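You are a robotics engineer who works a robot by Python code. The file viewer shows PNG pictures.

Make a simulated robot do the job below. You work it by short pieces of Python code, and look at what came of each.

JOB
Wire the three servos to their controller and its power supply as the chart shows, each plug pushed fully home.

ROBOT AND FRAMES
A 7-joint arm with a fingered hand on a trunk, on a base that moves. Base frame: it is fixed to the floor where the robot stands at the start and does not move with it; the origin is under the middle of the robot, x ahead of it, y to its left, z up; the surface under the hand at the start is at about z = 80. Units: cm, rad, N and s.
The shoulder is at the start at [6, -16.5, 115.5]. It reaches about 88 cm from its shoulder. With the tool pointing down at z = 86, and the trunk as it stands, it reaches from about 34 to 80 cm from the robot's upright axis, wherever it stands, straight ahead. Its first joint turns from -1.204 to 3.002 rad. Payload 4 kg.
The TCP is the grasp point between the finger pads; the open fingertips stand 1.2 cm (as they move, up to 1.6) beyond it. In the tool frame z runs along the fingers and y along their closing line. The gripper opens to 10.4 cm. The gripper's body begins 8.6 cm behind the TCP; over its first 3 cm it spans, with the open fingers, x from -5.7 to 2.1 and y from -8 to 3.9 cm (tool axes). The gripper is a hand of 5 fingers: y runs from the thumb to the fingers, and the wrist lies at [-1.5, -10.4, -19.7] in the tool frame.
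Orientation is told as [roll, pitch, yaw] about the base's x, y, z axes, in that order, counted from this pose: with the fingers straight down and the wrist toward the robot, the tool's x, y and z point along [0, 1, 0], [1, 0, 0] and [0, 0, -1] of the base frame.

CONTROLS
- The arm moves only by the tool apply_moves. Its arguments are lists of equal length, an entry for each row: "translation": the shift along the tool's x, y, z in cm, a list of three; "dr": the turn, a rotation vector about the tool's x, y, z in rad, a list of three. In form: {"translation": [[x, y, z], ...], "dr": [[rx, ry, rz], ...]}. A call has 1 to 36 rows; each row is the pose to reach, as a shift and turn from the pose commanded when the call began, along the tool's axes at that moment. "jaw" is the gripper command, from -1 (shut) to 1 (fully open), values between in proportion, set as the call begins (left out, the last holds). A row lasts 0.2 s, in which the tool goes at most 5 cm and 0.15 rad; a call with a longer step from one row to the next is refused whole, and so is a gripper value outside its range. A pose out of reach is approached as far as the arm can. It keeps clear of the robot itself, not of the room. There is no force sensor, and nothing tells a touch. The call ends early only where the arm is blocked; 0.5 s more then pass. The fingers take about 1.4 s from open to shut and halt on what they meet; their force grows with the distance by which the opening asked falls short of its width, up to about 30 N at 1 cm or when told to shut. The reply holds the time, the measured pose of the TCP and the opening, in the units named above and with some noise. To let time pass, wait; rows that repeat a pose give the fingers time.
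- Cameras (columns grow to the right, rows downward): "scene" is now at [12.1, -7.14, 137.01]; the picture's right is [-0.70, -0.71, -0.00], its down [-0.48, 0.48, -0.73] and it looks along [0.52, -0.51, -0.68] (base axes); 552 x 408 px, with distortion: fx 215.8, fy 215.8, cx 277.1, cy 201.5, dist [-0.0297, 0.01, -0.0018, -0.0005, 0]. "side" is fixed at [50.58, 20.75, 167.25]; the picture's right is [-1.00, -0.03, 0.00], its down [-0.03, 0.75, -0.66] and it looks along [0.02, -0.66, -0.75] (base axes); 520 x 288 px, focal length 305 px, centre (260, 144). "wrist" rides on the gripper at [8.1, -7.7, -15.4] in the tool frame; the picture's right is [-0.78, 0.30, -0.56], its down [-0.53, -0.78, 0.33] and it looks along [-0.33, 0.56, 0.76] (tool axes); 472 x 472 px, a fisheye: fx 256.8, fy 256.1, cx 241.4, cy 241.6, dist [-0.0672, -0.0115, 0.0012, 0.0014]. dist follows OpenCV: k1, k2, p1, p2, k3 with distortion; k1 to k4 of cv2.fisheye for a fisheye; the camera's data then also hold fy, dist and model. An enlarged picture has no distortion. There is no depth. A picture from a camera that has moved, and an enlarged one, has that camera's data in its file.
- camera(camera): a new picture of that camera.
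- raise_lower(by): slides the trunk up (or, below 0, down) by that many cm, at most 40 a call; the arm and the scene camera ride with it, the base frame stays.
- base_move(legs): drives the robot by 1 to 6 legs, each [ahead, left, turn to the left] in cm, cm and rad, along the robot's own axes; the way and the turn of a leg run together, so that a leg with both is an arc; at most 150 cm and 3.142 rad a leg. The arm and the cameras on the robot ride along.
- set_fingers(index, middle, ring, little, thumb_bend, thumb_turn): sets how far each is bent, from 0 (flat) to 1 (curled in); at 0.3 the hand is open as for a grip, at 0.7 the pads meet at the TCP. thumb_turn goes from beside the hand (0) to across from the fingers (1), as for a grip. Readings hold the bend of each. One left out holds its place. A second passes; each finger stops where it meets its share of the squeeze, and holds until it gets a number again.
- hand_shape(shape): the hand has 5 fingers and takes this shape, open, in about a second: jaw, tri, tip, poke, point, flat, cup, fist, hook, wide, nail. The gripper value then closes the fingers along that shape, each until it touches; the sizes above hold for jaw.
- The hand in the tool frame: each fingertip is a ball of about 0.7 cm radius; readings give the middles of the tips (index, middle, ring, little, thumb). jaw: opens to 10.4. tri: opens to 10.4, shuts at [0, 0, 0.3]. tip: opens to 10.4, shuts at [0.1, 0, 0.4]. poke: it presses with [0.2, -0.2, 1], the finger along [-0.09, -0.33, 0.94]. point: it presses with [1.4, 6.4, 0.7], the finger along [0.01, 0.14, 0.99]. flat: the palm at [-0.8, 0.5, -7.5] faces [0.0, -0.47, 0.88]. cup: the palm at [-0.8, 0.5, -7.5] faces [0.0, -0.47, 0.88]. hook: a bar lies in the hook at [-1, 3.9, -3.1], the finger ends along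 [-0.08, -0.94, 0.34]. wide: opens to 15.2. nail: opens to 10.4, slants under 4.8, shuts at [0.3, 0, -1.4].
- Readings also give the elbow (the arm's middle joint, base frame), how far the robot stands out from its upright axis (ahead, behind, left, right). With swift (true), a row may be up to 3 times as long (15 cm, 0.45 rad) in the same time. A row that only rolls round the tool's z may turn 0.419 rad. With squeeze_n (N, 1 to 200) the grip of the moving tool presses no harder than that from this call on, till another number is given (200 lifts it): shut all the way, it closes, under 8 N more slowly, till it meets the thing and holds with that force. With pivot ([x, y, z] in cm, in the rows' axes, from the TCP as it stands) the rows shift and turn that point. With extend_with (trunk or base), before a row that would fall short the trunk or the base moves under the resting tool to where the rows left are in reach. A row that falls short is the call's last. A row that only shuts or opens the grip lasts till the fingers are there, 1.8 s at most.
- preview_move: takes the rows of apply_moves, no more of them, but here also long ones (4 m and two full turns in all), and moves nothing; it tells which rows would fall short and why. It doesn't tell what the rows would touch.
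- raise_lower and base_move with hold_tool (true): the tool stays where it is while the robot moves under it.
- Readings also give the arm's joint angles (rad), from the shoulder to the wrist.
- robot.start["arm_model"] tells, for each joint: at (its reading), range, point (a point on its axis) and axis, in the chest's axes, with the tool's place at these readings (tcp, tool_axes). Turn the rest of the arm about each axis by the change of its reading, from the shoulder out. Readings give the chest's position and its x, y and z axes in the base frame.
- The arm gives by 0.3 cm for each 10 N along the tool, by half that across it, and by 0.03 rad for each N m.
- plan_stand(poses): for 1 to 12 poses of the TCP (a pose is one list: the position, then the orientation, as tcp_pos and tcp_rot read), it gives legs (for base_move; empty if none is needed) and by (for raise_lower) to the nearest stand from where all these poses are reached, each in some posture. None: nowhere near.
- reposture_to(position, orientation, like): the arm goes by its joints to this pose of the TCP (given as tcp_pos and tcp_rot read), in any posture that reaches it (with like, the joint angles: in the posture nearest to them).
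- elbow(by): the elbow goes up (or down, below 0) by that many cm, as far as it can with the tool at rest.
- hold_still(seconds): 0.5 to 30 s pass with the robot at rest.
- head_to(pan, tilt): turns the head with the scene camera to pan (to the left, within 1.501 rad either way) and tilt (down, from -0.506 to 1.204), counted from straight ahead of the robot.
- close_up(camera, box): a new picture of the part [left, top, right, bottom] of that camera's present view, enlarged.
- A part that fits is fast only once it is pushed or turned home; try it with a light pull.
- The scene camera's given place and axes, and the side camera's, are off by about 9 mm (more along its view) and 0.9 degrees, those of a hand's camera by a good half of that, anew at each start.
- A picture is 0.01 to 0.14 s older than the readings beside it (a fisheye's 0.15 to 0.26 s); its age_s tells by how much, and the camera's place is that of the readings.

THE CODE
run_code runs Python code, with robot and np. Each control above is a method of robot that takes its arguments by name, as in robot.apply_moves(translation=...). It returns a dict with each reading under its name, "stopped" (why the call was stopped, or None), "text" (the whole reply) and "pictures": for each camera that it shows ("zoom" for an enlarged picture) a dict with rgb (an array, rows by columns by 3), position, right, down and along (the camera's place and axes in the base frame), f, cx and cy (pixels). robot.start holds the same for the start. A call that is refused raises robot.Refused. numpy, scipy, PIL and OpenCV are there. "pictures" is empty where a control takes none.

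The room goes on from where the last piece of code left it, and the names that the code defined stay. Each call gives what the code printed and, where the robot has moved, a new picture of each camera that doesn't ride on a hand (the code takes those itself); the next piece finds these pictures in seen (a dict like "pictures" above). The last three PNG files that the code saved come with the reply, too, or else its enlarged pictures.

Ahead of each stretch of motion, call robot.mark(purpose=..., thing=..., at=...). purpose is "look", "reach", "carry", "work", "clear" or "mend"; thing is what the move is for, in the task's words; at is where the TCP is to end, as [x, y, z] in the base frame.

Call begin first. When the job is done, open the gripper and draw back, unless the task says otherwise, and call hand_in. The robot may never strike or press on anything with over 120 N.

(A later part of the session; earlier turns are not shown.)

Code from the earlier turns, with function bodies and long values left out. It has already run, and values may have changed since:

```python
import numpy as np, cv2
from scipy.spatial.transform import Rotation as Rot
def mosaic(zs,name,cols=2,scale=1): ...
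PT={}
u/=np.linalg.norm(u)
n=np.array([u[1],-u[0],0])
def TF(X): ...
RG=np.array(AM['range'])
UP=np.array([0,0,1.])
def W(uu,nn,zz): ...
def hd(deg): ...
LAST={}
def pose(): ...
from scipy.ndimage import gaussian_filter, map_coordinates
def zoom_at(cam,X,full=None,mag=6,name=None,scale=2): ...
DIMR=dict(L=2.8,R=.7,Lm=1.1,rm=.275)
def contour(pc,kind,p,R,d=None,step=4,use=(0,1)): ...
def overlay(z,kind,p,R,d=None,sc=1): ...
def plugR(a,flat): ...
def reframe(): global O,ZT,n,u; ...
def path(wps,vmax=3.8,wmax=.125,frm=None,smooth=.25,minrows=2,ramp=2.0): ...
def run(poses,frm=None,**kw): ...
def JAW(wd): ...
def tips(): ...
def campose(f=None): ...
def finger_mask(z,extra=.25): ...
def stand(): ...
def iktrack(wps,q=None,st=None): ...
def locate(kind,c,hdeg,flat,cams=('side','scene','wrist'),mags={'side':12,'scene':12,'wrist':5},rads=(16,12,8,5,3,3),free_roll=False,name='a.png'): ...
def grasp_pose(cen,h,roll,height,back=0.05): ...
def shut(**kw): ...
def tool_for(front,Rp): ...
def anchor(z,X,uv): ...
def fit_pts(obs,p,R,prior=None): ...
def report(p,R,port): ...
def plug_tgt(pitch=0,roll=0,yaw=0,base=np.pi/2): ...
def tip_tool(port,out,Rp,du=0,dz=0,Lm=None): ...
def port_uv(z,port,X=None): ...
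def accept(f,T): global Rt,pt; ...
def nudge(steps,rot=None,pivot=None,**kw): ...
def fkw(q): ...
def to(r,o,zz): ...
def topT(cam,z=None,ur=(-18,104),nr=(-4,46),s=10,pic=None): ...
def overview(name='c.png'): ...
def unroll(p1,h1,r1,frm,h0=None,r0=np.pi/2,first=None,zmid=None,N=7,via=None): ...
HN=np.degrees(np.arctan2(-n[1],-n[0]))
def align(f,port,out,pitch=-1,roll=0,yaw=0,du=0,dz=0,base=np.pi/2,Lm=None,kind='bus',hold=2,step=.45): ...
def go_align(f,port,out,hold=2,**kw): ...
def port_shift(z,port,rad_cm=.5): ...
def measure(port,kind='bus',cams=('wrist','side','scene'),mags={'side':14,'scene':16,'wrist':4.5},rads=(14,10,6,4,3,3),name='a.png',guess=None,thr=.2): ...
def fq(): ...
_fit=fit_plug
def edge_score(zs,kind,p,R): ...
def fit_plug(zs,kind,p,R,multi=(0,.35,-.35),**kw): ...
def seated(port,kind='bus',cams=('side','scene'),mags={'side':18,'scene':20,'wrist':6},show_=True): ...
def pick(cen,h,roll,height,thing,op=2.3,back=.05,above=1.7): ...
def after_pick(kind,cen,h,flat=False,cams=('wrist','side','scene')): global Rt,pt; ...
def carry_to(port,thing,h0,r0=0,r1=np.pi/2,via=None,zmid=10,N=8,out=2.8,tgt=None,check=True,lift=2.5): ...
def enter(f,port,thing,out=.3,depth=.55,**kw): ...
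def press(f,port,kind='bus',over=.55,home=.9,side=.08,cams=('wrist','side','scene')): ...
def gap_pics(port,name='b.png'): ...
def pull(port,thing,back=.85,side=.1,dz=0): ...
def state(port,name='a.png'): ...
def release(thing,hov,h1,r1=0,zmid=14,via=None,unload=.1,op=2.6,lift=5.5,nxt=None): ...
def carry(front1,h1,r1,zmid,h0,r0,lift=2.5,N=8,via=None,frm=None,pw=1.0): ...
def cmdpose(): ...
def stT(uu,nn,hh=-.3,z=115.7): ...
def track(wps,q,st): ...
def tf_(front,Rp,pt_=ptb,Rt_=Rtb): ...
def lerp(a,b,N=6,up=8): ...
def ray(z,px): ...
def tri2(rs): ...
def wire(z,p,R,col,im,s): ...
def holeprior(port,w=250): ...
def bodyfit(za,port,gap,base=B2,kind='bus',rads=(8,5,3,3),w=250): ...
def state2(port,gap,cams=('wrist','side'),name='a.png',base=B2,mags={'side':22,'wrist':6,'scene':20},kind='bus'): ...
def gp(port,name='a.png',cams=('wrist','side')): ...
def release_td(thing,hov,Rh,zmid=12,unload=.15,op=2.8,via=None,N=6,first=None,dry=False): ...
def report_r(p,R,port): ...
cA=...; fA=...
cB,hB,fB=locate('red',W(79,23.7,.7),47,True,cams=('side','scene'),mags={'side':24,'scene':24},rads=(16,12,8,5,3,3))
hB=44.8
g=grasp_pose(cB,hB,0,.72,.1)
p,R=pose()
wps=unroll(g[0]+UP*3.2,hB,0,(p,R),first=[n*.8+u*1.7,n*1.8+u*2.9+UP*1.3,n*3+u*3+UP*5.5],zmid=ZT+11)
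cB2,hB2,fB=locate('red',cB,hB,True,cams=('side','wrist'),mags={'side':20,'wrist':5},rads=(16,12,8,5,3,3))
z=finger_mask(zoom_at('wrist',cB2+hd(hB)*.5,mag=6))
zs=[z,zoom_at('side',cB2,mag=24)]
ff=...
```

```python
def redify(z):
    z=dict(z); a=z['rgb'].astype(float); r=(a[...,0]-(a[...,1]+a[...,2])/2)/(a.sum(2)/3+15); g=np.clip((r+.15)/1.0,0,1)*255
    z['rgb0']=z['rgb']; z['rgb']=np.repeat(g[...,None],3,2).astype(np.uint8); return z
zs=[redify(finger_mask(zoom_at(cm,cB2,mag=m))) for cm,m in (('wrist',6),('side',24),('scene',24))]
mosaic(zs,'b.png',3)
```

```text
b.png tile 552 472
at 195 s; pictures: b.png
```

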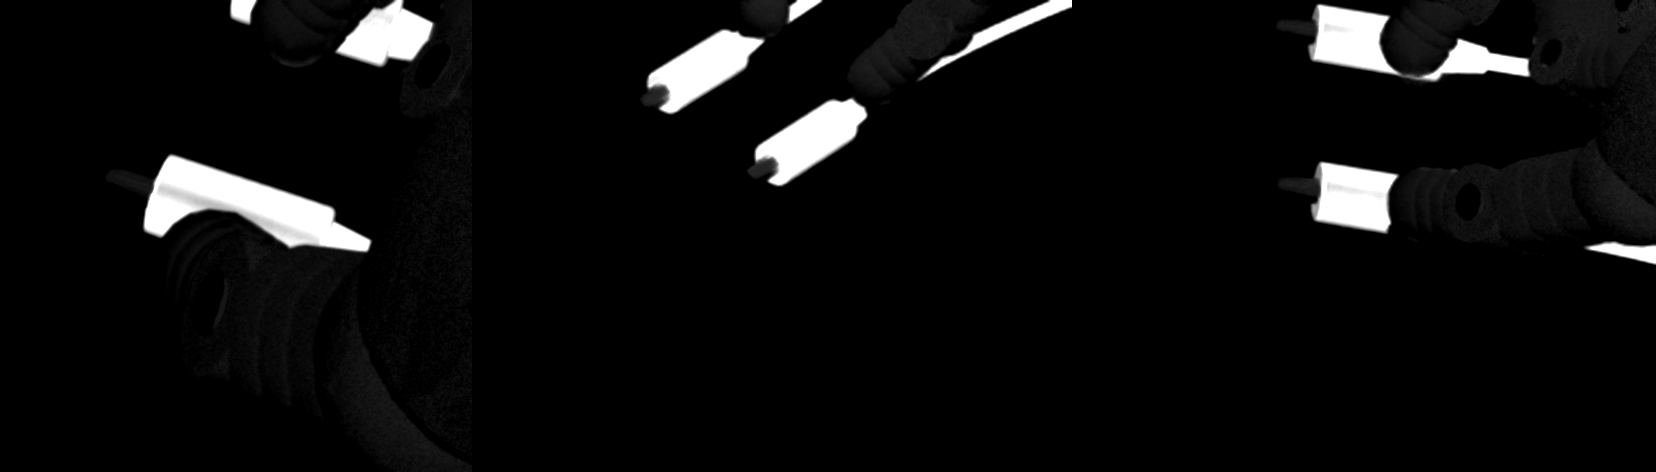

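```python
DIMR.update(Lm=.95)
_contour0=contour
def contour(pc,kind,p,R,d=None,step=4,use=None): return _contour0(pc,kind,p,R,d,step,use or ((0,1) if kind=='bus' else (0,)))
_fitplug0=fit_plug
def redft(z):
    a=z['rgb'].astype(np.float32); r=gaussian_filter(a[...,0]-(a[...,1]+a[...,2])/2,.8); z['ft']=np.repeat(r[...,None],3,2)*.6; return z
def fit_plug(zs,kind,p,R,**kw):
    if kind!='bus':
        for z in zs: redft(z)
    return _fitplug0(zs,kind,p,R,**kw)
for cams in (('side','scene'),('wrist',),('side','scene','wrist')):
    cB2,hB2,fB=locate('red',cB,hB,True,cams=cams,mags={'side':24,'scene':24,'wrist':6},rads=(16,12,8,5,3,3))
zs=[redft(finger_mask(zoom_at(cm,cB2,mag=m))) for cm,m in (('wrist',6),('side',24),('scene',24))]
for z in zs:
    ff=_fit([z],'red',fB['p'],fB['R'],prior=lambda pp,RR:[RR[2,0]*200,RR[2,1]*100,(pp[2]-ZT-.64)*100],free=('L','R'),rads=(12,8,6,4,3,3)); print(z['cam'],ff['d'],TF(ff['p']),ff['rms'],np.degrees(np.arctan2(ff['R'][1,0],ff['R'][0,0])))
```

```text
centre [ 35.744 -82.982  80.661] TF [78.736 23.987  0.669] heading 46.5 pitch 0.1 roll 0.1 rms 0.9 100
a.png tile 552 411
centre [ 35.683 -82.781  80.648] TF [78.573 24.119  0.656] heading 44.1 pitch -0.1 roll 0.0 rms 0.22 53
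a.png tile 472 472
centre [ 35.599 -82.763  80.936] TF [78.588 24.203  0.944] heading 41.5 pitch -0.3 roll 0.0 rms 1.12 138
a.png tile 552 472
wrist {'L': np.float64(2.764445452278704), 'R': np.float64(0.6400689628224421), 'Lm': 0.95, 'rm': 0.26} [77.309 23.56   0.64 ] 0.15318017218915256 44.11438857791387
side {'L': np.float64(2.730356339682693), 'R': np.float64(0.6290206089373956), 'Lm': 0.95, 'rm': 0.26} [77.534 23.392  0.64 ] 0.22482733780386535 44.20744595512143
scene {'L': np.float64(2.7447101542978336), 'R': np.float64(0.6360445358319852), 'Lm': 0.95, 'rm': 0.26} [77.474 23.474  0.64 ] 0.17233619468179487 44.11707842505205
at 195 s; pictures: a.png
```

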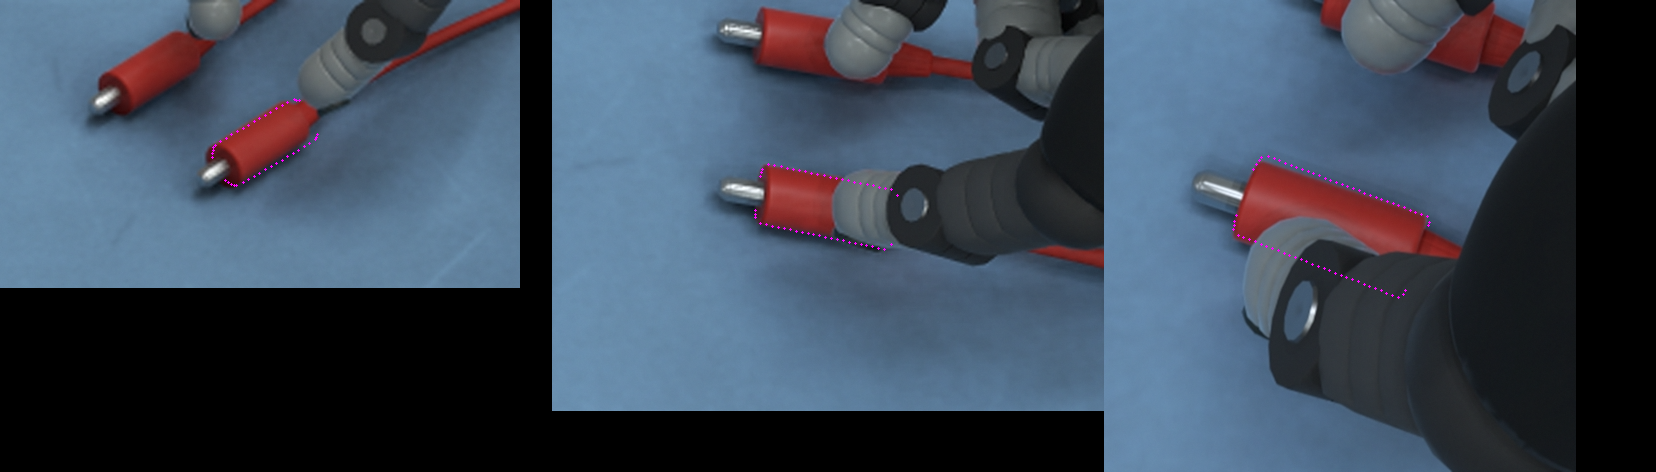

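```python
cB=np.array([35.68,-82.8,ZT+.64]); hB=44.1
g=grasp_pose(cB,hB,0,.68,.08); frm=campose(); print(frm[0]-pose()[0])
robot.mark(purpose='reach',thing='red plug',at=[float(v) for v in g[0]])
run(path([(g[0]+UP*1.5,g[1]),(g[0]+UP*.35,g[1])],frm=frm,vmax=2.2,wmax=.1,smooth=.15)+[g,g,g],frm=frm,jaw=JAW(2.1))
print('tips-centre',(tips()[[0,4]]-cB)@plugR(hd(hB),True),cmdpose()[0]-pose()[0])
c2,h2,fB=locate('red',cB,hB,True,cams=('wrist',),mags={'wrist':6},rads=(16,12,8,5,3,3),name='b.png')
p,R=campose(); print((np.array(LAST['fingertips'])[[0,4]]@R.T+p-c2)@plugR(hd(hB),True))
mosaic([zoom_at('wrist',cB,mag=5),zoom_at('side',cB,mag=22),zoom_at('scene',cB,mag=20)],'a.png',3,1.1)
```

```text
[-0.105  0.102 -0.002]
err [ 0.141 -0.369  0.187] [-0.188 -0.382  0.064]
t 197.2 tcp [ 35.64 -83.4   81.14] TF [79.163 23.924  1.148] rpy [0.561, -0.007, -0.8] w 1.95 q [-0.719, 1.011, 0.23, 1.902, 0.84, -0.394, 0.948]
tips-centre [[-0.234 -2.095  0.203]
 [-0.28   1.276  0.342]] [-0.089  0.161 -0.251]
centre [ 35.728 -82.973  80.677] TF [78.734 24.004  0.685] heading 43.2 pitch -0.1 roll 0.0 rms 0.22 74
b.png tile 472 472
[[-0.083 -1.753  0.296]
 [-0.131  1.618  0.428]]
a.png tile 552 472
at 197 s; pictures: scene, side, b.png, a.png
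```

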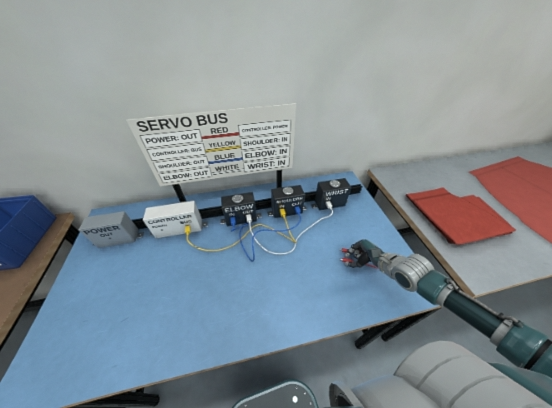

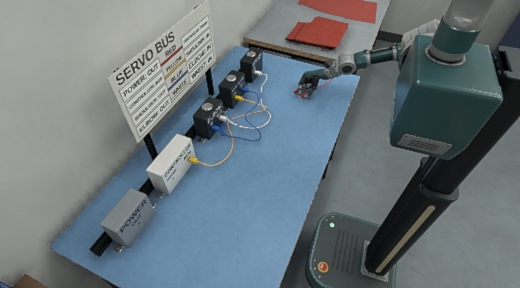

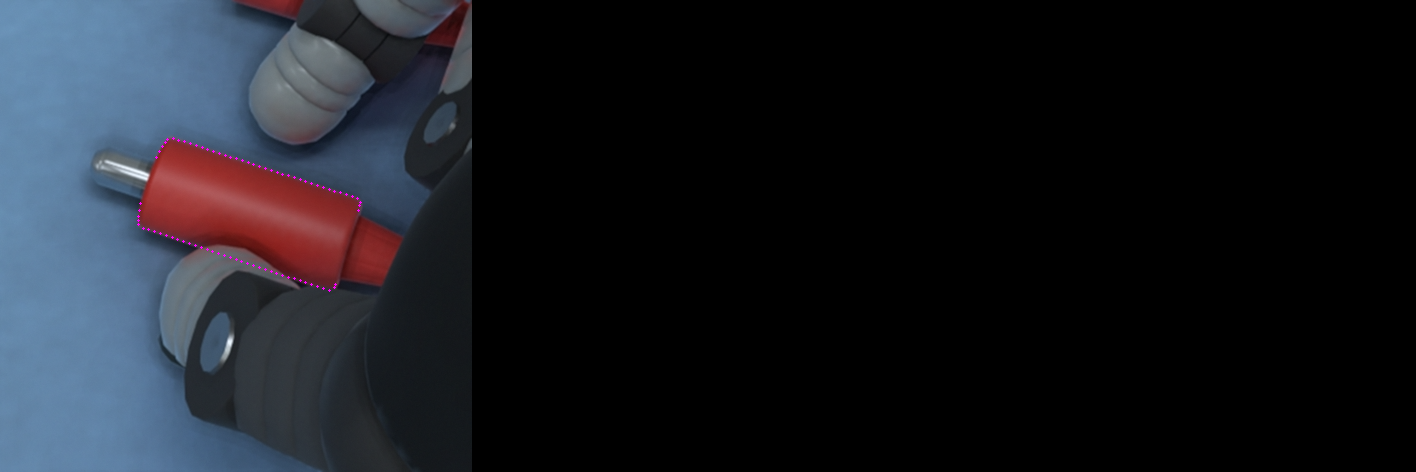

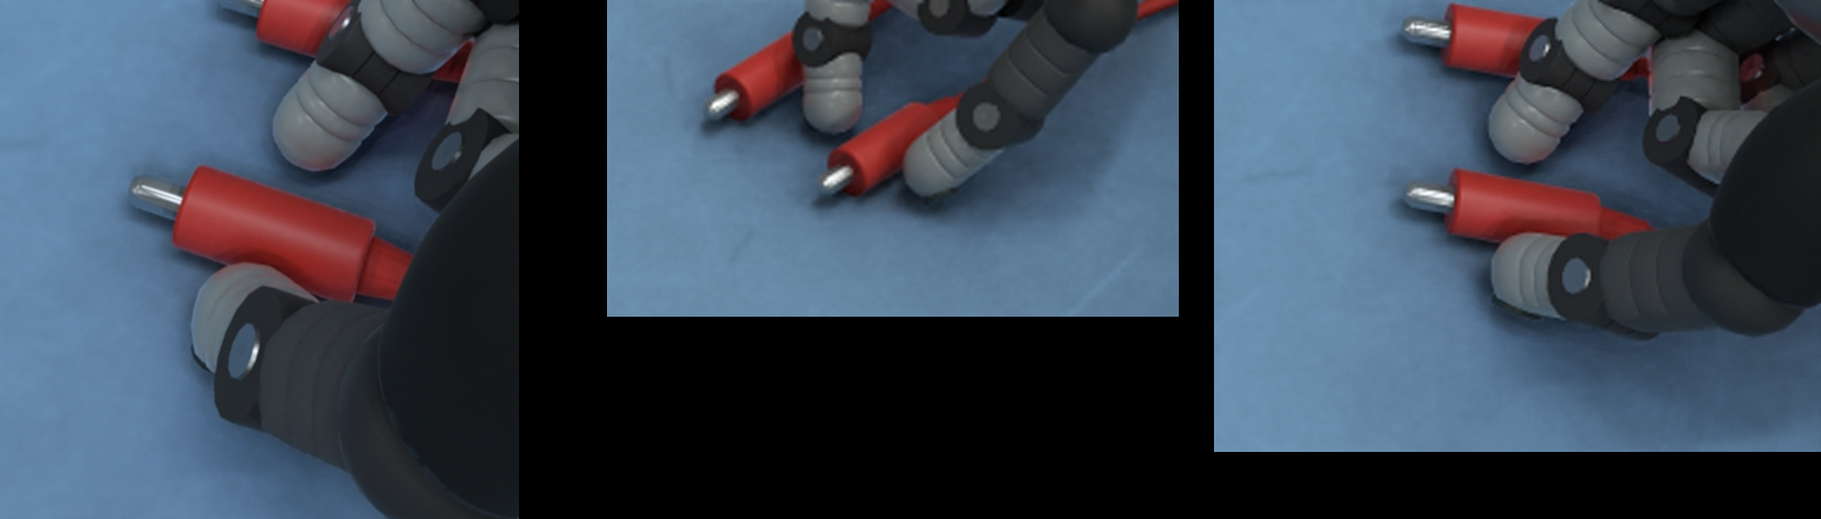

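```python
nudge([-UP*.2,-UP*.3,-UP*.3],rot=hd(hB)*-.03)
p,R=campose(); print((np.array(LAST['fingertips'])[[0,4]]@R.T+p-cB)@plugR(hd(hB),True),(tips()[[0,4]]-cB)@plugR(hd(hB),True))
shut(squeeze_n=10)
c2,h2,fB=locate('red',c2,hB,True,cams=('wrist',),mags={'wrist':6},rads=(16,12,8,5,3,3),name='b.png')
p,R=campose(); print((np.array(LAST['fingertips'])[[0,4]]@R.T+p-c2)@fB['R'])
mosaic([zoom_at('wrist',cB,mag=5),zoom_at('side',cB,mag=22),zoom_at('scene',cB,mag=20)],'a.png',3,1.1)
```

```text
err [-0.03  0.07  0.46] [0.208 0.279 0.113]
t 198.3 tcp [ 35.61 -83.33  81.3 ] TF [79.109 23.979  1.308] rpy [0.56, -0.031, -0.798] w 1.83 q [-0.719, 0.991, 0.234, 1.904, 0.82, -0.38, 0.937]
[[-0.202 -2.043  0.472]
 [-0.253  1.33   0.524]] [[-0.204 -2.03   0.404]
 [-0.257  1.343  0.461]]
t 199.6 tcp [ 35.58 -83.22  81.14] TF [79.019 24.048  1.148] rpy [0.561, -0.03, -0.798] w 0.87 q [-0.723, 0.99, 0.23, 1.901, 0.82, -0.377, 0.935]
[[0.17, 0.81, 0.38], [-0.9, -0.33, -5.14], [-2.53, -0.66, -6.01], [-3.68, -0.82, -6.7], [0.32, -1.34, 0.25]] [0.69, 0.96, 0.98, 0.99, 0.65, 1.0]
centre [ 35.457 -82.725  80.646] TF [78.607 24.35   0.654] heading 43.7 pitch -0.1 roll 0.0 rms 0.28 36
b.png tile 472 472
[[ 0.043 -1.014  0.219]
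 [ 0.082  1.141  0.347]]
a.png tile 552 472
at 200 s; pictures: scene, side, b.png, a.png
```

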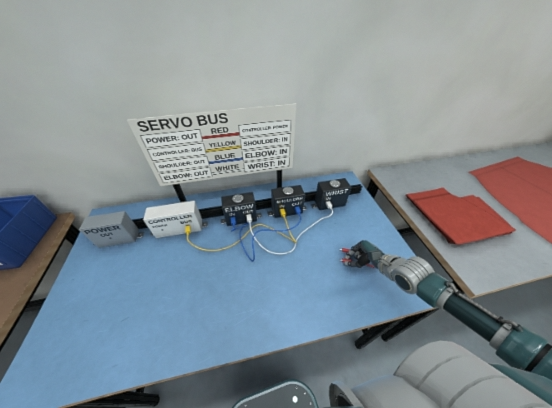

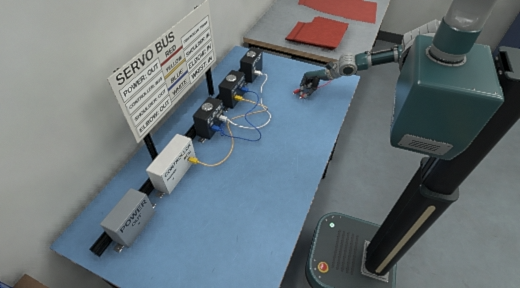

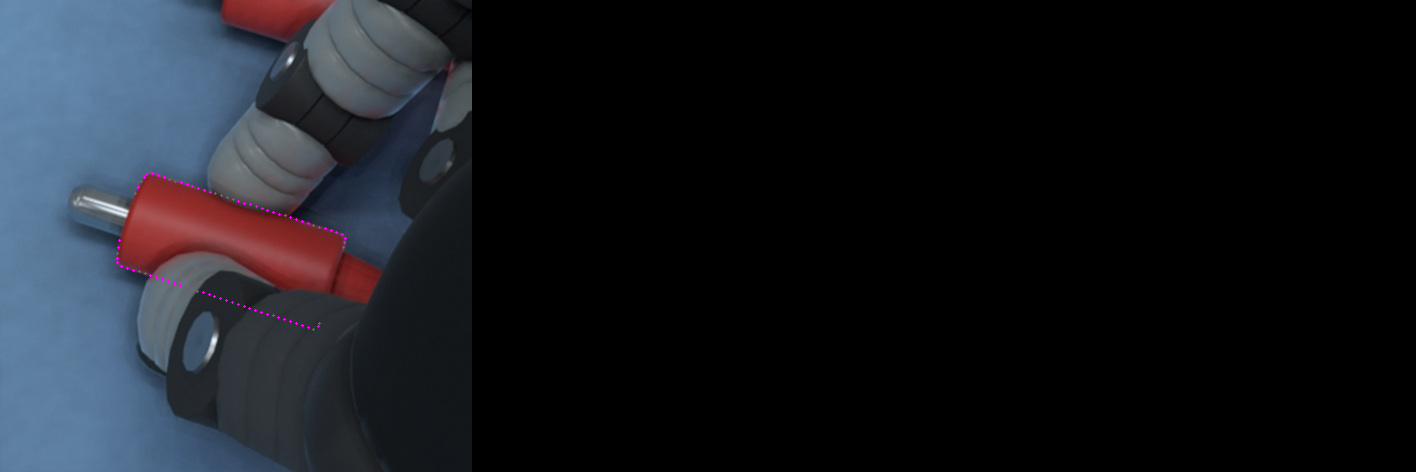

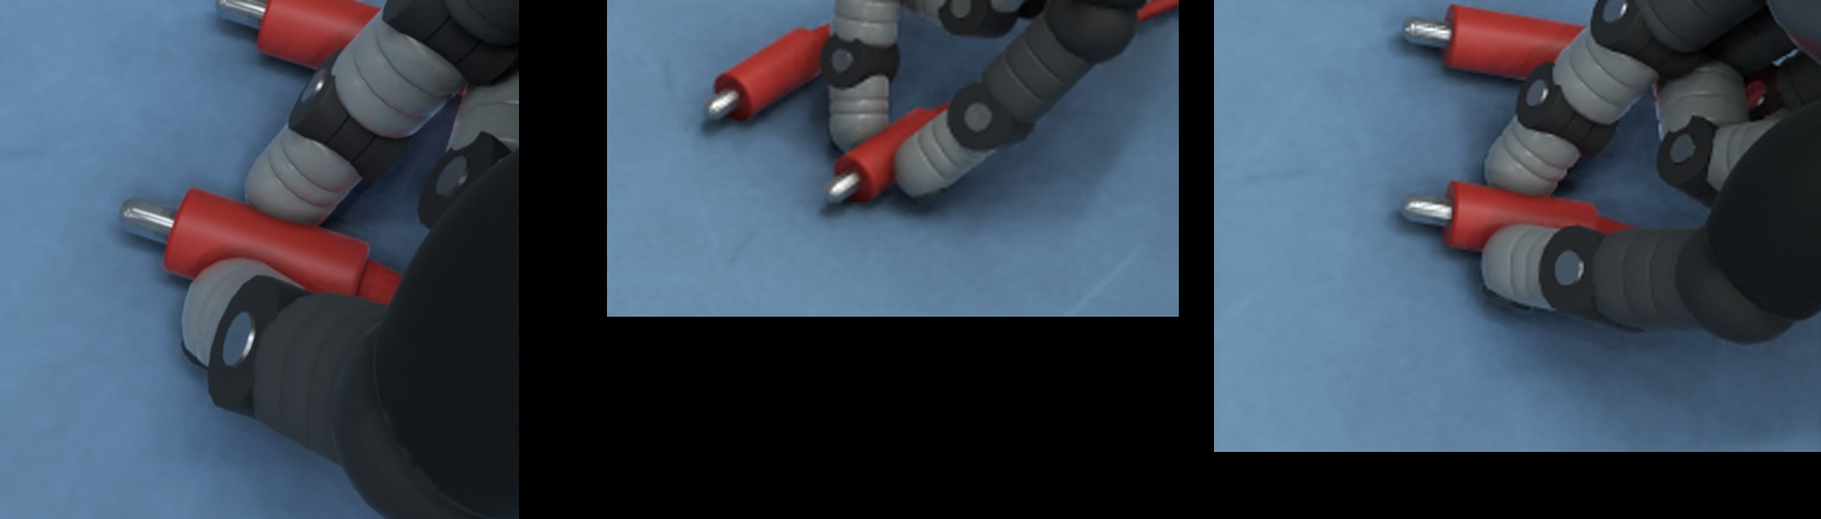

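```python
p,R=campose(); pt=R.T@(fB['p']-p); Rt=R.T@plugR(hd(43.7),True); print(pt,Rt[:,0])
def rp(h,pitch=0,roll=0):
    a=hd(h); a2=a*np.cos(np.radians(pitch))+UP*np.sin(np.radians(pitch)); return Rot.from_rotvec(a2*np.radians(roll)).as_matrix()@plugR(a2,True)
def rw(uu,nn,zz,h,pitch=0,roll=0): return tool_for(W(uu,nn,zz),rp(h,pitch,roll))
print(TF(fB['p']))
lift=[rw(77.3,23.8,4,44),rw(77,24,20,44,10),rw(75,24,36,38,28),rw(69,24,48,30,42),rw(55,23,50,22,45),rw(37,22,50,15,45)]
q=iktrack(lift)
stL=stT(8,68.5,np.radians(-17),123.65)
lay=[rw(-.5,23,50,15,45),rw(0,23,45,15,42),rw(9,25,35,8,32),rw(16,22,24,-5,18),rw(18,14,13,-18,5),rw(17.4,6.5,6.4,HN),rw(17.4,2.4,4.8,HN),rw(17.4,0,4.55,HN)]
q=iktrack(lay,q,stL)
print('bus'); q=iktrack([tool_for(PT['con_bus']+UP*3,rp(HN)),tool_for(PT['con_bus'],rp(HN))],q,stL)
for h_ in (60,100,130):
    print('A',h_); q2=iktrack([rw(15,12,9,(HN+h_)/2),rw(-1,25,.7,h_)],q,stL)
for rl in (0,45,85):
    print('pow',rl); q3=iktrack([rw(0,12,9,35,0,rl/2),rw(0,0,4.55,HN,0,rl)],q2,stL)
```

```text
[ 1.202 -0.199  1.256] [0.846 0.009 0.533]
[77.351 23.79   0.651]
[79. 24.  4.] [-0.81  1.02  0.35  1.97  0.87 -0.42  0.95] 0.0 elbow [92. 69. 31.]
[79. 25. 20.] [-0.91  0.92  0.87  2.17  1.36 -0.73  0.74] 0.001 elbow [91. 72. 31.]
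[77. 25. 36.] [-0.82  0.9   1.18  2.31  1.53 -0.86  1.07] 0.0 elbow [90. 71. 30.]
[70. 25. 47.] [-0.68  1.05  1.31  2.46  1.39 -0.92  1.68] 0.072 elbow [93. 66. 32.]
[56. 24. 49.] [-0.64  1.78  1.34  2.46  1.34 -1.24  2.44] 0.427 elbow [94. 51. 51.]
[38. 23. 49.] [-1.1   2.52  1.66  2.46  0.82 -1.7   2.95] 0.342 elbow [77. 33. 57.]
[ 1. 24. 49.] [-1.1   2.52  1.65  2.46  0.81 -1.72  2.95] 0.326 elbow [39. 34. 57.]
[ 1. 24. 44.] [-1.1   2.52  1.56  2.46  0.87 -1.67  2.95] 0.385 elbow [39. 34. 57.]
[10. 26. 34.] [-1.1   2.46  1.42  2.46  1.18 -1.78  2.95] 0.553 elbow [41. 35. 56.]
[17. 24. 24.] [-1.1   2.29  0.99  2.46  0.94 -1.53  2.95] 0.49 elbow [46. 38. 54.]
[18. 16. 13.] [-1.1   2.52  0.67  2.03  1.17 -1.12  2.95] 0.543 elbow [40. 34. 55.]
[18.  8.  7.] [-1.1   2.52  0.48  1.85  1.19 -0.64  2.95] 0.886 elbow [40. 34. 55.]
[18.  4.  5.] [-1.1   2.52  0.44  1.78  1.16 -0.53  2.95] 1.094 elbow [40. 34. 55.]
[18.  2.  5.] [-1.1   2.52  0.43  1.75  1.15 -0.5   2.95] 1.195 elbow [40. 34. 55.]
bus
[27.  2.  8.] [-1.1   2.52  0.38  1.68  1.14 -0.61  2.95] 0.721 elbow [40. 34. 55.]
[27.  2.  5.] [-1.1   2.52  0.33  1.68  1.14 -0.52  2.95] 0.902 elbow [40. 34. 55.]
A 60
[16. 13.  9.] [-1.1   2.52  0.45  2.03  0.6  -0.71  2.95] 0.399 elbow [40. 34. 55.]
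[ 1. 25.  1.] [-1.1   2.52  0.41  2.2   0.06 -0.36  2.9 ] 1.356 elbow [40. 34. 55.]
A 100
[17. 13.  9.] [-1.1   2.52  0.37  2.    0.3  -0.59  2.95] 0.258 elbow [40. 34. 55.]
[ 0. 24.  1.] [-1.1   2.52  0.41  2.14 -0.4  -0.23  2.83] 1.338 elbow [40. 34. 55.]
A 130
[17. 12.  9.] [-1.1   2.52  0.34  1.95  0.08 -0.45  2.95] 0.195 elbow [40. 34. 55.]
[-0. 23.  1.] [-1.1   2.52  0.45  2.11 -0.72 -0.14  2.77] 1.433 elbow [40. 34. 55.]
pow 0
[ 2. 13.  9.] [-1.1   2.52  0.57  2.03  0.45 -0.44  2.88] 1.02 elbow [40. 34. 55.]
[0. 2. 5.] [-1.1   2.52  0.6   1.85  1.17 -0.43  2.95] 2.0 elbow [40. 34. 55.]
pow 45
[ 2. 13.  9.] [-1.1   2.52  0.56  1.98  0.74 -0.33  2.84] 0.938 elbow [40. 34. 55.]
[0. 2. 5.] [-1.1   2.52  0.55  1.82  1.63 -0.24  2.95] 1.777 elbow [40. 34. 55.]
pow 85
[ 2. 13.  9.] [-1.1   2.52  0.55  1.95  1.1  -0.24  2.68] 0.929 elbow [40. 34. 55.]
[0. 2. 4.] [-1.1   2.52  0.5   1.83  2.05 -0.1   2.87] 1.761 elbow [40. 34. 55.]
at 200 s; pictures: none, as the robot has not moved
```

```python
qn=np.array(LAST['joint angles'])
def summ(o):
    Q=np.array([x[0] for x in o]); mg=np.minimum(Q-RG[:,0],RG[:,1]-Q).min(0)
    return 'err %.3f margin %s minelbow %.0f last %s'%(max(x[1] for x in o),mg.round(2).tolist(),min(x[2][2] for x in o),Q[-1].round(2).tolist())
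for dz in (0,8,14):
  for pc_ in (0,15,30):
    for h_ in (44,15):
        zt=48
        lift=[rw(77.3,23.8,4+dz,44),rw(77,23,22+dz/2,44,pc_*.3),rw(75,22,37,44,pc_*.7),rw(69,21,zt-1,(44+h_)/2,pc_),rw(55,20,zt,h_,pc_),rw(46,20,zt,h_,pc_),rw(37,20,zt,h_,pc_)]
        s0=stT(45.5,67.5,-.3,123.65+dz); o=track(lift,qn,s0)
        stL=stT(8,68.5,-.3,123.65+dz)
        lay=[rw(0,21,44,h_,pc_),rw(9,24,35,h_*.7,pc_*.8),rw(16,22,24,h_*.3-8,pc_*.4),rw(18,14,13,-18,0),rw(17.4,6.5,6.4,HN),rw(17.4,0,4.55,HN)]
        o2=track(lay,o[-1][0],stL)
        print(dz,pc_,h_,summ(o)); print('      ',summ(o2))
```

```text
0 0 44 err 0.008 margin [0.26, 0.05, 1.02, 0.27, 1.3, 0.56, 0.79] minelbow 31 last [-0.9, 2.52, 1.54, 2.11, 1.39, -1.45, 2.21]
       err 1.204 margin [0.05, 0.05, 1.07, 0.05, 1.56, 0.4, 0.05] minelbow 54 last [-1.1, 2.52, 0.43, 1.75, 1.15, -0.5, 2.95]
0 0 15 err 0.349 margin [0.25, 0.05, 1.0, 0.24, 1.34, 0.31, 0.39] minelbow 31 last [-0.9, 2.52, 1.57, 2.17, 1.4, -1.54, 2.61]
       err 1.204 margin [0.05, 0.05, 1.0, 0.07, 1.54, 0.14, 0.05] minelbow 55 last [-1.1, 2.52, 0.43, 1.75, 1.15, -0.5, 2.95]
0 15 44 err 0.001 margin [0.29, 0.15, 1.21, 0.16, 1.28, 0.81, 0.5] minelbow 31 last [-0.79, 2.42, 1.35, 2.28, 1.2, -1.19, 2.5]
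       err 1.204 margin [0.05, 0.05, 1.26, 0.05, 1.67, 0.43, 0.05] minelbow 54 last [-1.1, 2.52, 0.43, 1.75, 1.15, -0.5, 2.95]
0 15 15 err 0.263 margin [0.2, 0.05, 1.0, 0.07, 1.35, 0.35, 0.15] minelbow 31 last [-0.95, 2.52, 1.57, 2.29, 1.2, -1.57, 2.83]
       err 1.204 margin [0.05, 0.05, 1.0, 0.05, 1.67, 0.18, 0.05] minelbow 54 last [-1.1, 2.52, 0.43, 1.75, 1.15, -0.5, 2.95]
0 30 44 err 0.017 margin [0.26, 0.24, 1.24, 0.05, 1.25, 0.88, 0.19] minelbow 31 last [-0.89, 2.33, 1.33, 2.41, 0.84, -1.12, 2.81]
       err 1.204 margin [0.05, 0.05, 1.29, 0.05, 1.67, 0.47, 0.05] minelbow 54 last [-1.1, 2.52, 0.43, 1.75, 1.15, -0.5, 2.95]
0 30 15 err 0.231 margin [0.05, 0.05, 0.9, 0.05, 1.26, 0.12, 0.05] minelbow 31 last [-1.1, 2.52, 1.62, 2.4, 0.91, -1.67, 2.95]
       err 1.204 margin [0.05, 0.05, 1.04, 0.05, 1.67, 0.23, 0.05] minelbow 54 last [-1.1, 2.52, 0.43, 1.75, 1.15, -0.5, 2.95]
8 0 44 err 0.002 margin [0.13, 0.05, 1.12, 0.13, 1.46, 0.6, 0.64] minelbow 39 last [-1.02, 2.52, 1.45, 2.25, 1.19, -1.41, 2.37]
       err 1.752 margin [0.05, 0.05, 1.18, 0.05, 1.67, 0.49, 0.05] minelbow 63 last [-1.1, 2.52, 0.34, 1.76, 1.16, -0.39, 2.95]
8 0 15 err 0.344 margin [0.05, 0.05, 1.02, 0.09, 1.52, 0.3, 0.23] minelbow 39 last [-1.1, 2.52, 1.55, 2.27, 1.22, -1.56, 2.71]
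       err 1.752 margin [0.05, 0.05, 1.14, 0.06, 1.67, 0.38, 0.05] minelbow 63 last [-1.1, 2.52, 0.34, 1.76, 1.16, -0.38, 2.95]
8 15 44 err 0.020 margin [0.18, 0.14, 1.28, 0.05, 1.42, 0.78, 0.33] minelbow 39 last [-0.97, 2.42, 1.29, 2.39, 0.91, -1.22, 2.67]
       err 1.752 margin [0.05, 0.05, 1.34, 0.05, 1.67, 0.58, 0.05] minelbow 62 last [-1.1, 2.52, 0.34, 1.76, 1.16, -0.39, 2.95]
8 15 15 err 0.282 margin [0.05, 0.05, 1.09, 0.05, 1.46, 0.18, 0.05] minelbow 39 last [-1.1, 2.52, 1.47, 2.39, 1.0, -1.56, 2.94]
       err 1.752 margin [0.05, 0.05, 1.21, 0.05, 1.67, 0.42, 0.05] minelbow 63 last [-1.1, 2.52, 0.34, 1.76, 1.16, -0.39, 2.95]
8 30 44 err 0.144 margin [0.08, 0.22, 1.34, 0.05, 1.32, 0.85, 0.08] minelbow 39 last [-1.07, 2.35, 1.22, 2.46, 0.56, -1.15, 2.92]
       err 1.752 margin [0.05, 0.05, 1.45, 0.05, 1.67, 0.78, 0.05] minelbow 59 last [-1.1, 2.52, 0.34, 1.76, 1.16, -0.39, 2.95]
8 30 15 err 0.372 margin [0.05, 0.05, 1.11, 0.05, 1.32, 0.26, 0.05] minelbow 38 last [-1.1, 2.52, 1.41, 2.43, 0.85, -1.55, 2.95]
       err 1.752 margin [0.05, 0.05, 1.27, 0.05, 1.67, 0.49, 0.05] minelbow 62 last [-1.1, 2.52, 0.34, 1.76, 1.16, -0.38, 2.95]
14 0 44 err 0.024 margin [0.05, 0.05, 1.24, 0.06, 1.61, 0.66, 0.52] minelbow 45 last [-1.1, 2.52, 1.33, 2.31, 1.01, -1.35, 2.48]
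       err 2.213 margin [0.05, 0.05, 1.38, 0.05, 1.66, 0.65, 0.05] minelbow 69 last [-1.1, 2.52, 0.28, 1.78, 1.17, -0.34, 2.95]
14 0 15 err 0.369 margin [0.05, 0.05, 1.2, 0.05, 1.7, 0.23, 0.14] minelbow 45 last [-1.1, 2.52, 1.36, 2.32, 1.12, -1.43, 2.81]
       err 2.213 margin [0.05, 0.05, 1.34, 0.08, 1.66, 0.6, 0.05] minelbow 69 last [-1.1, 2.52, 0.28, 1.78, 1.17, -0.34, 2.95]
14 15 44 err 0.089 margin [0.05, 0.11, 1.38, 0.05, 1.54, 0.76, 0.22] minelbow 45 last [-1.1, 2.45, 1.19, 2.43, 0.68, -1.25, 2.79]
       err 2.213 margin [0.05, 0.05, 1.55, 0.05, 1.66, 0.78, 0.05] minelbow 69 last [-1.1, 2.52, 0.28, 1.78, 1.17, -0.34, 2.95]
14 15 15 err 0.341 margin [0.05, 0.05, 1.28, 0.05, 1.54, 0.31, 0.05] minelbow 45 last [-1.1, 2.52, 1.29, 2.4, 0.93, -1.42, 2.95]
       err 2.213 margin [0.05, 0.05, 1.4, 0.05, 1.66, 0.64, 0.05] minelbow 69 last [-1.1, 2.52, 0.28, 1.78, 1.17, -0.34, 2.95]
14 30 44 err 0.165 margin [0.24, 0.79, 1.65, 0.05, 1.33, 0.47, 1.21] minelbow 31 last [0.54, 0.39, -0.58, 2.46, 0.22, -1.54, 1.79]
       err 0.227 margin [0.94, 0.32, 1.96, 0.05, 2.1, 0.42, 0.59] minelbow 24 last [0.57, -0.08, -0.36, 0.76, -0.75, -1.25, 2.41]
14 30 15 err 0.459 margin [0.24, 0.9, 1.0, 0.05, 1.33, 0.05, 0.05] minelbow 39 last [1.46, 0.5, -1.57, 2.45, 0.3, -1.96, 2.95]
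       err 0.113 margin [1.47, 0.49, 0.94, 0.05, 2.28, 0.05, 0.05] minelbow 29 last [0.7, 0.09, -0.93, 0.76, -0.24, -1.36, 2.62]
at 200 s; pictures: none, as the robot has not moved
```

```python
def fine(wps,frm=None): return path(wps,frm=frm or pose(),vmax=4,wmax=.13)
for dz in (0,):
  for ue in (30,36):
    for pc_,h_ in ((0,55),(20,55),(20,35),(30,70)):
        lift=[rw(77.3,23.8,3.5,44),rw(70,25,9,48),rw(58,27,15,52,pc_*.2),rw(46,27,24,h_,pc_*.5),rw(ue+3,25,37,h_,pc_*.8),rw(ue,23,48,h_,pc_)]
        s0=stT(45.5,67.5,-.3,123.65+dz); o=track(fine(lift),qn,s0)
        stL=stT(45.5-ue-1,68,-.3,123.65+dz)
        lay=[rw(-1,23,43,h_,pc_),rw(8,25,34,h_*.7,pc_*.8),rw(16,22,23,h_*.3-8,pc_*.4,8),rw(18,14,13,-18,0,15),rw(17.4,6.5,6.4,HN,0,20),rw(17.4,0,4.55,HN,0,20)]
        o2=track(fine(lay,rw(-1,23,48,h_,pc_)),o[-1][0],stL)
        print(dz,ue,pc_,h_,summ(o)); print('      ',summ(o2))
```

```text
0 30 0 55 err 0.256 margin [0.36, 0.68, 1.62, 0.05, 1.84, 0.05, 1.02] minelbow 22 last [1.61, 0.28, -0.91, 2.06, 1.03, -1.96, 1.94]
       err 0.049 margin [1.38, 0.69, 0.97, 0.05, 1.86, 0.05, 0.05] minelbow 26 last [0.98, 0.38, -1.26, 1.34, 0.44, -1.57, 2.83]
0 30 20 55 err 0.273 margin [0.36, 0.57, 1.9, 0.05, 1.95, 0.05, 1.15] minelbow 21 last [1.2, 0.17, -0.62, 2.27, 0.63, -1.96, 1.85]
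       err 0.198 margin [1.46, 0.59, 0.96, 0.05, 2.08, 0.05, 0.05] minelbow 26 last [0.98, 0.38, -1.26, 1.34, 0.44, -1.57, 2.83]
0 30 20 35 err 0.449 margin [0.36, 0.75, 1.09, 0.05, 1.95, 0.05, 0.22] minelbow 22 last [1.82, 0.35, -1.23, 2.25, 0.92, -1.89, 2.67]
       err 0.142 margin [1.17, 0.76, 1.0, 0.05, 1.97, 0.05, 0.05] minelbow 26 last [0.98, 0.38, -1.26, 1.34, 0.44, -1.57, 2.83]
0 30 30 70 err 0.068 margin [0.36, 0.68, 2.05, 0.05, 1.92, 0.43, 1.33] minelbow 20 last [1.01, 0.27, -0.48, 2.26, 0.82, -1.57, 1.67]
       err 0.289 margin [1.71, 0.69, 1.09, 0.05, 2.06, 0.05, 0.05] minelbow 21 last [0.98, 0.38, -1.26, 1.34, 0.44, -1.57, 2.83]
0 36 0 55 err 0.256 margin [0.36, 0.84, 1.75, 0.05, 1.75, 0.05, 1.1] minelbow 22 last [1.57, 0.44, -0.82, 2.17, 1.11, -1.96, 1.89]
       err 0.142 margin [1.42, 0.86, 1.11, 0.05, 1.78, 0.05, 0.05] minelbow 28 last [1.0, 0.53, -1.31, 1.42, 0.51, -1.5, 2.83]
0 36 20 55 err 0.273 margin [0.36, 0.72, 2.07, 0.05, 1.94, 0.06, 1.19] minelbow 22 last [1.16, 0.31, -0.48, 2.36, 0.77, -1.95, 1.81]
       err 0.323 margin [1.67, 0.73, 1.12, 0.05, 1.96, 0.05, 0.05] minelbow 27 last [1.0, 0.53, -1.31, 1.42, 0.51, -1.5, 2.83]
0 36 20 35 err 0.450 margin [0.36, 0.93, 1.24, 0.05, 1.89, 0.05, 0.38] minelbow 22 last [1.74, 0.52, -1.12, 2.38, 0.94, -1.9, 2.57]
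       err 0.285 margin [1.17, 0.93, 0.96, 0.05, 1.78, 0.05, 0.05] minelbow 28 last [1.0, 0.53, -1.3, 1.42, 0.51, -1.5, 2.82]
0 36 30 70 err 0.068 margin [0.36, 0.89, 2.18, 0.05, 1.85, 0.52, 1.34] minelbow 22 last [0.98, 0.49, -0.39, 2.32, 1.01, -1.49, 1.66]
       err 0.348 margin [1.66, 0.89, 1.45, 0.05, 1.87, 0.05, 0.18] minelbow 22 last [0.88, 0.49, -1.11, 1.42, 0.38, -1.56, 2.71]
at 200 s; pictures: none, as the robot has not moved
```

```python
sweep=[rw(77.3,23.8,3.5,44),rw(70,24,7,48),rw(58,25,8,55),rw(46,26,8,60),rw(35,26,8,62)]
o=track(fine(sweep),qn,stand()); print('sweep',summ(o)); qs=o[-1][0]
for us,ns in ((12,71),(15,71),(12,73)):
  for pc_,h_ in ((10,62),(25,62),(25,45)):
    stL=stT(us,ns,-.3,123.65); d=W(us,ns,0)-W(45.5,67.5,0); f0=(sweep[-1][0]+d,sweep[-1][1]); c=TF(f0[0]+f0[1]@pt)
    rise=[rw(c[0]-3,c[1]-3,20,62,pc_*.4),rw(-4,22,36,h_,pc_*.8),rw(-4,20,48,h_,pc_)]
    o1=track(fine(rise,f0),qs,stL)
    lay=[rw(-4,20,43,h_,pc_),rw(5,21,34,h_*.8,pc_*.8),rw(13,19,23,h_*.45,pc_*.5,8),rw(17,13,13,0,3,15),rw(17.4,6.5,6.4,HN,0,20),rw(17.4,0,4.55,HN,0,20)]
    o2=track(fine(lay,rise[-1]),o1[-1][0],stL)
    print(us,ns,pc_,h_,c.round(0),summ(o1)); print('      ',summ(o2))
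```

```text
sweep err 0.000 margin [0.39, 0.65, 1.95, 0.17, 2.02, 0.76, 1.9] minelbow 11 last [0.0, 0.25, -0.62, 2.22, -0.02, -1.25, 1.09]
12 71 10 62 [ 1. 30.  8.] err 0.000 margin [1.18, 0.28, 1.96, 0.22, 2.3, 0.05, 1.63] minelbow 11 last [1.17, 0.01, -0.45, 1.97, 0.57, -1.96, 1.37]
       err 0.000 margin [1.54, 0.43, 2.07, 0.18, 2.31, 0.07, 0.75] minelbow 14 last [0.64, 0.05, -0.42, 1.23, -0.24, -1.55, 2.25]
12 71 25 62 [ 1. 30.  8.] err 0.000 margin [1.17, 0.24, 1.96, 0.21, 2.47, 0.16, 1.75] minelbow 11 last [0.94, -0.16, -0.26, 2.09, 0.39, -1.85, 1.25]
       err 0.000 margin [1.4, 0.25, 2.27, 0.13, 2.36, 0.18, 0.93] minelbow 11 last [0.59, -0.12, -0.15, 1.23, -0.49, -1.48, 2.07]
12 71 25 45 [ 1. 30.  8.] err 0.000 margin [1.17, 0.1, 1.96, 0.19, 2.74, 0.05, 1.69] minelbow 11 last [0.9, -0.3, -0.37, 2.15, -0.07, -1.95, 1.31]
       err 0.000 margin [1.39, 0.11, 2.14, 0.11, 2.33, 0.08, 0.95] minelbow 11 last [0.59, -0.14, -0.12, 1.23, -0.52, -1.47, 2.05]
15 71 10 62 [ 4. 29.  8.] err 0.001 margin [1.18, 0.19, 1.96, 0.23, 2.4, 0.05, 1.66] minelbow 11 last [1.17, -0.09, -0.46, 1.92, 0.46, -1.96, 1.34]
       err 0.000 margin [1.55, 0.32, 2.03, 0.22, 2.41, 0.07, 0.74] minelbow 13 last [0.66, -0.02, -0.42, 1.18, -0.29, -1.55, 2.27]
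15 71 25 62 [ 4. 29.  8.] err 0.000 margin [1.17, 0.18, 1.96, 0.22, 2.55, 0.19, 1.75] minelbow 11 last [0.93, -0.22, -0.3, 2.04, 0.31, -1.82, 1.25]
       err 0.000 margin [1.42, 0.19, 2.21, 0.16, 2.33, 0.21, 0.88] minelbow 11 last [0.62, -0.16, -0.18, 1.18, -0.52, -1.48, 2.12]
15 71 25 45 [ 4. 29.  8.] err 0.000 margin [1.17, 0.05, 1.96, 0.21, 2.69, 0.09, 1.67] minelbow 11 last [0.9, -0.35, -0.42, 2.1, -0.12, -1.91, 1.33]
       err 0.000 margin [1.41, 0.06, 2.07, 0.15, 2.32, 0.12, 0.89] minelbow 11 last [0.61, -0.17, -0.17, 1.18, -0.53, -1.48, 2.11]
12 73 10 62 [ 2. 32.  8.] err 0.000 margin [1.18, 0.26, 1.96, 0.23, 2.4, 0.05, 1.76] minelbow 11 last [1.14, -0.06, -0.37, 1.91, 0.47, -1.96, 1.24]
       err 0.000 margin [1.52, 0.35, 2.15, 0.25, 2.4, 0.07, 0.83] minelbow 13 last [0.68, -0.03, -0.29, 1.12, -0.34, -1.48, 2.17]
12 73 25 62 [ 2. 32.  8.] err 0.000 margin [1.17, 0.26, 1.96, 0.22, 2.45, 0.21, 1.77] minelbow 11 last [0.95, -0.14, -0.25, 2.02, 0.41, -1.8, 1.23]
       err 0.000 margin [1.44, 0.27, 2.29, 0.2, 2.37, 0.23, 0.92] minelbow 12 last [0.66, -0.12, -0.14, 1.12, -0.48, -1.44, 2.09]
12 73 25 45 [ 2. 32.  8.] err 0.000 margin [1.17, 0.12, 1.96, 0.21, 2.74, 0.1, 1.69] minelbow 11 last [0.91, -0.28, -0.35, 2.1, -0.03, -1.9, 1.31]
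       err 0.000 margin [1.43, 0.14, 2.16, 0.17, 2.35, 0.13, 0.93] minelbow 12 last [0.66, -0.13, -0.12, 1.12, -0.51, -1.43, 2.07]
at 200 s; pictures: none, as the robot has not moved
```

```python
def elb(o,k=3): print('   ',[x[2].round(0).astype(int).tolist() for x in o[::k]+o[-1:]])
sweep=[rw(77.3,23.8,3.5,44),rw(70,23.5,8,48),rw(58,24,11,52),rw(46,24.5,12,55),rw(35,25,12,58)]
o=track(fine(sweep),qn,stand()); print('sweep',summ(o)); qs=o[-1][0]; elb(o)
us,ns,pc_,h_=11,72,22,62
stL=stT(us,ns,-.3,123.65); d=W(us,ns,0)-W(45.5,67.5,0); f0=(sweep[-1][0]+d,sweep[-1][1]); c=TF(f0[0]+f0[1]@pt)
rise=[rw(c[0]-2,c[1]-3,22,60,pc_*.4),rw(-4,23,36,h_,pc_*.8),rw(-4,21,48,h_,pc_)]
o1=track(fine(rise,f0),qs,stL); print(summ(o1)); elb(o1)
lay=[rw(-4,21,43,h_,pc_),rw(5,22,34,h_*.8,pc_*.8),rw(13,20,23,h_*.45,pc_*.5,5),rw(17,13,13,0,3,10),rw(17.4,6.5,6.4,HN,0,12),rw(17.4,0,4.55,HN,0,12)]
o2=track(fine(lay,rise[-1]),o1[-1][0],stL); print(summ(o2)); elb(o2)
bus=[rw(17.4,2,9,HN),rw(26.4,2,9,HN),rw(26.4,0,4.55,HN)]
o3=track(fine(bus,lay[-1]),o2[-1][0],stL); print('bus',summ(o3)); elb(o3)
for hh in (70,110):
    pa=[rw(26,3,10,HN),rw(12,15,10,(HN+hh)/2),rw(-3,24,.7,hh)]; o4=track(fine(pa,bus[-1]),o3[-1][0],stL); print('A',hh,summ(o4)); elb(o4)
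    for rl in (0,30,60):
        po=[rw(-1,12,8,20,0,rl/2),rw(0,6,6,HN,0,rl),rw(0,0,4.55,HN,0,rl)]; o5=track(fine(po,pa[-1]),o4[-1][0],stL); print('   pow',rl,summ(o5),o5[-1][2].round(0))
```

```text
sweep err 0.000 margin [0.39, 0.66, 1.89, 0.11, 2.02, 0.59, 1.79] minelbow 11 last [0.12, 0.26, -0.67, 2.28, -0.05, -1.42, 1.21]
    [[91, 68, 30], [91, 68, 28], [87, 63, 21], [79, 58, 14], [69, 54, 11], [68, 54, 11]]
err 0.000 margin [1.29, 0.31, 1.92, 0.2, 2.41, 0.12, 1.72] minelbow 11 last [0.98, -0.09, -0.28, 2.08, 0.45, -1.88, 1.28]
    [[34, 58, 11], [30, 51, 13], [25, 44, 17], [21, 38, 24], [20, 36, 27]]
err 0.000 margin [1.41, 0.32, 2.24, 0.12, 2.32, 0.14, 0.88] minelbow 12 last [0.65, -0.08, -0.26, 1.13, -0.53, -1.5, 2.12]
    [[21, 37, 25], [25, 42, 19], [30, 49, 14], [31, 54, 12], [28, 53, 12], [23, 48, 14], [22, 43, 18], [22, 43, 18]]
bus err 0.000 margin [1.74, 0.32, 2.21, 1.12, 2.22, 0.35, 0.89] minelbow 17 last [0.61, 0.06, -0.3, 1.17, -0.59, -1.49, 2.05]
    [[22, 43, 18], [24, 44, 17], [26, 44, 17], [26, 44, 17]]
A 70 err 0.000 margin [1.36, 0.46, 1.78, 0.52, 2.27, 0.36, 0.98] minelbow 12 last [0.27, 0.34, -0.79, 1.81, 0.18, -0.93, 1.13]
    [[26, 44, 17], [28, 48, 14], [31, 52, 12], [34, 55, 12], [36, 55, 12], [36, 54, 13], [36, 54, 13]]
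   pow 0 err 0.070 margin [1.41, 0.05, 1.06, 0.26, 2.08, 0.32, 0.3] minelbow 12 last [1.15, -0.35, -1.51, 0.3, 0.41, -1.42, 2.7] [11. 38. 31.]
   pow 30 err 0.000 margin [1.42, 0.1, 1.79, 0.7, 2.43, 0.44, 0.62] minelbow 12 last [0.78, -0.3, -0.28, 0.86, -0.4, -1.39, 2.38] [14. 42. 22.]
   pow 60 err 0.000 margin [1.42, 0.19, 1.79, 0.7, 2.68, 0.47, 0.73] minelbow 12 last [0.64, -0.2, -0.11, 1.08, 0.05, -1.23, 2.27] [18. 44. 18.]
A 110 err 0.000 margin [1.42, 0.46, 1.75, 0.54, 1.7, 0.37, 0.97] minelbow 13 last [0.54, 0.37, -0.82, 1.48, 1.16, -0.92, 0.06]
    [[26, 44, 17], [28, 47, 15], [32, 51, 13], [36, 53, 13], [39, 53, 14], [40, 52, 16], [39, 48, 17], [36, 46, 17], [36, 46, 17]]
   pow 0 err 0.070 margin [1.43, 0.05, 1.06, 0.26, 1.75, 0.32, 0.3] minelbow 11 last [1.15, -0.35, -1.51, 0.3, 0.41, -1.42, 2.7] [11. 38. 31.]
   pow 30 err 0.000 margin [1.51, 0.09, 1.76, 0.79, 1.74, 0.45, 0.63] minelbow 13 last [0.78, -0.31, -0.25, 0.86, -0.43, -1.38, 2.37] [14. 42. 22.]
   pow 60 err 0.000 margin [1.59, 0.22, 1.76, 0.86, 1.73, 0.47, 0.69] minelbow 14 last [0.64, -0.18, -0.16, 1.08, 0.08, -1.23, 2.3] [19. 44. 18.]
at 200 s; pictures: none, as the robot has not moved
```

```python
robot.mark(purpose='carry',thing='red plug to CONTROLLER POWER',at=[float(v) for v in sweep[-1][0]])
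nudge([UP*.5,UP*1.2,UP*2,UP*2.6,UP*2.8,UP*2.8]); print(LAST['fingertips'])
def inhand_r(cams=('wrist','side','scene'),name='a.png'):
    global pt,Rt
    p,R=campose(); fr,Rp=p+R@pt,R@Rt
    z=finger_mask(zoom_at('wrist',fr-Rp[:,0]*1,mag=6),.1)
    f=fit_plug([z],'red',fr,Rp,rads=(16,12,8,5,3,3),prior=lambda pp,RR:[(pp-fr)@Rp[:,2]*15,RR[:,0]@Rp[:,2]*20,RR[:,1]@Rp[:,2]*100])
    print('in tool',R.T@(f['p']-p),R.T@f['R'][:,0],'rms',round(f['rms'],2),f['n'],'tips',((np.array(LAST['fingertips'])[[0,4]]@R.T+p-f['p'])@f['R']).round(2).tolist())
    mosaic([overlay(z,'red',f['p'],f['R'])]+[zoom_at(c_,fr,mag=18) for c_ in cams[1:]],name,3); return f,(p,R)
f,T=inhand_r()
```

```text
err [ 0.14  0.   -0.63] [-0.245 -0.159 -0.231]
t 200.9 tcp [ 35.72 -83.22  83.31] TF [78.966 23.919  3.318] rpy [0.56, -0.035, -0.802] w 0.93 q [-0.771, 0.993, 0.316, 1.965, 0.824, -0.426, 0.955]
[[0.05, 0.94, 0.46], [-0.76, -0.23, -5.72], [-2.51, -0.5, -6.37], [-3.69, -0.61, -6.83], [0.08, -1.28, 0.26]]
code18:65: RuntimeWarning: Mean of empty slice.
  return dict(p=p,R=R,d=d,rms=float(np.sqrt((s.fun[:nres]**2).mean())),n=nres,sd=np.sqrt(np.diag(cov)))
numpy/_core/_methods.py:144: RuntimeWarning: invalid value encountered in scalar divide
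  ret = ret.dtype.type(ret / rcount)
in tool [ 1.076 -0.296  1.251] [ 0.848 -0.113  0.518] rms 0.31 45 tips [[-1.42, -1.08, 0.17], [-1.25, 1.14, 0.29]]
a.png tile 552 472
at 201 s; pictures: scene, side, a.png
```

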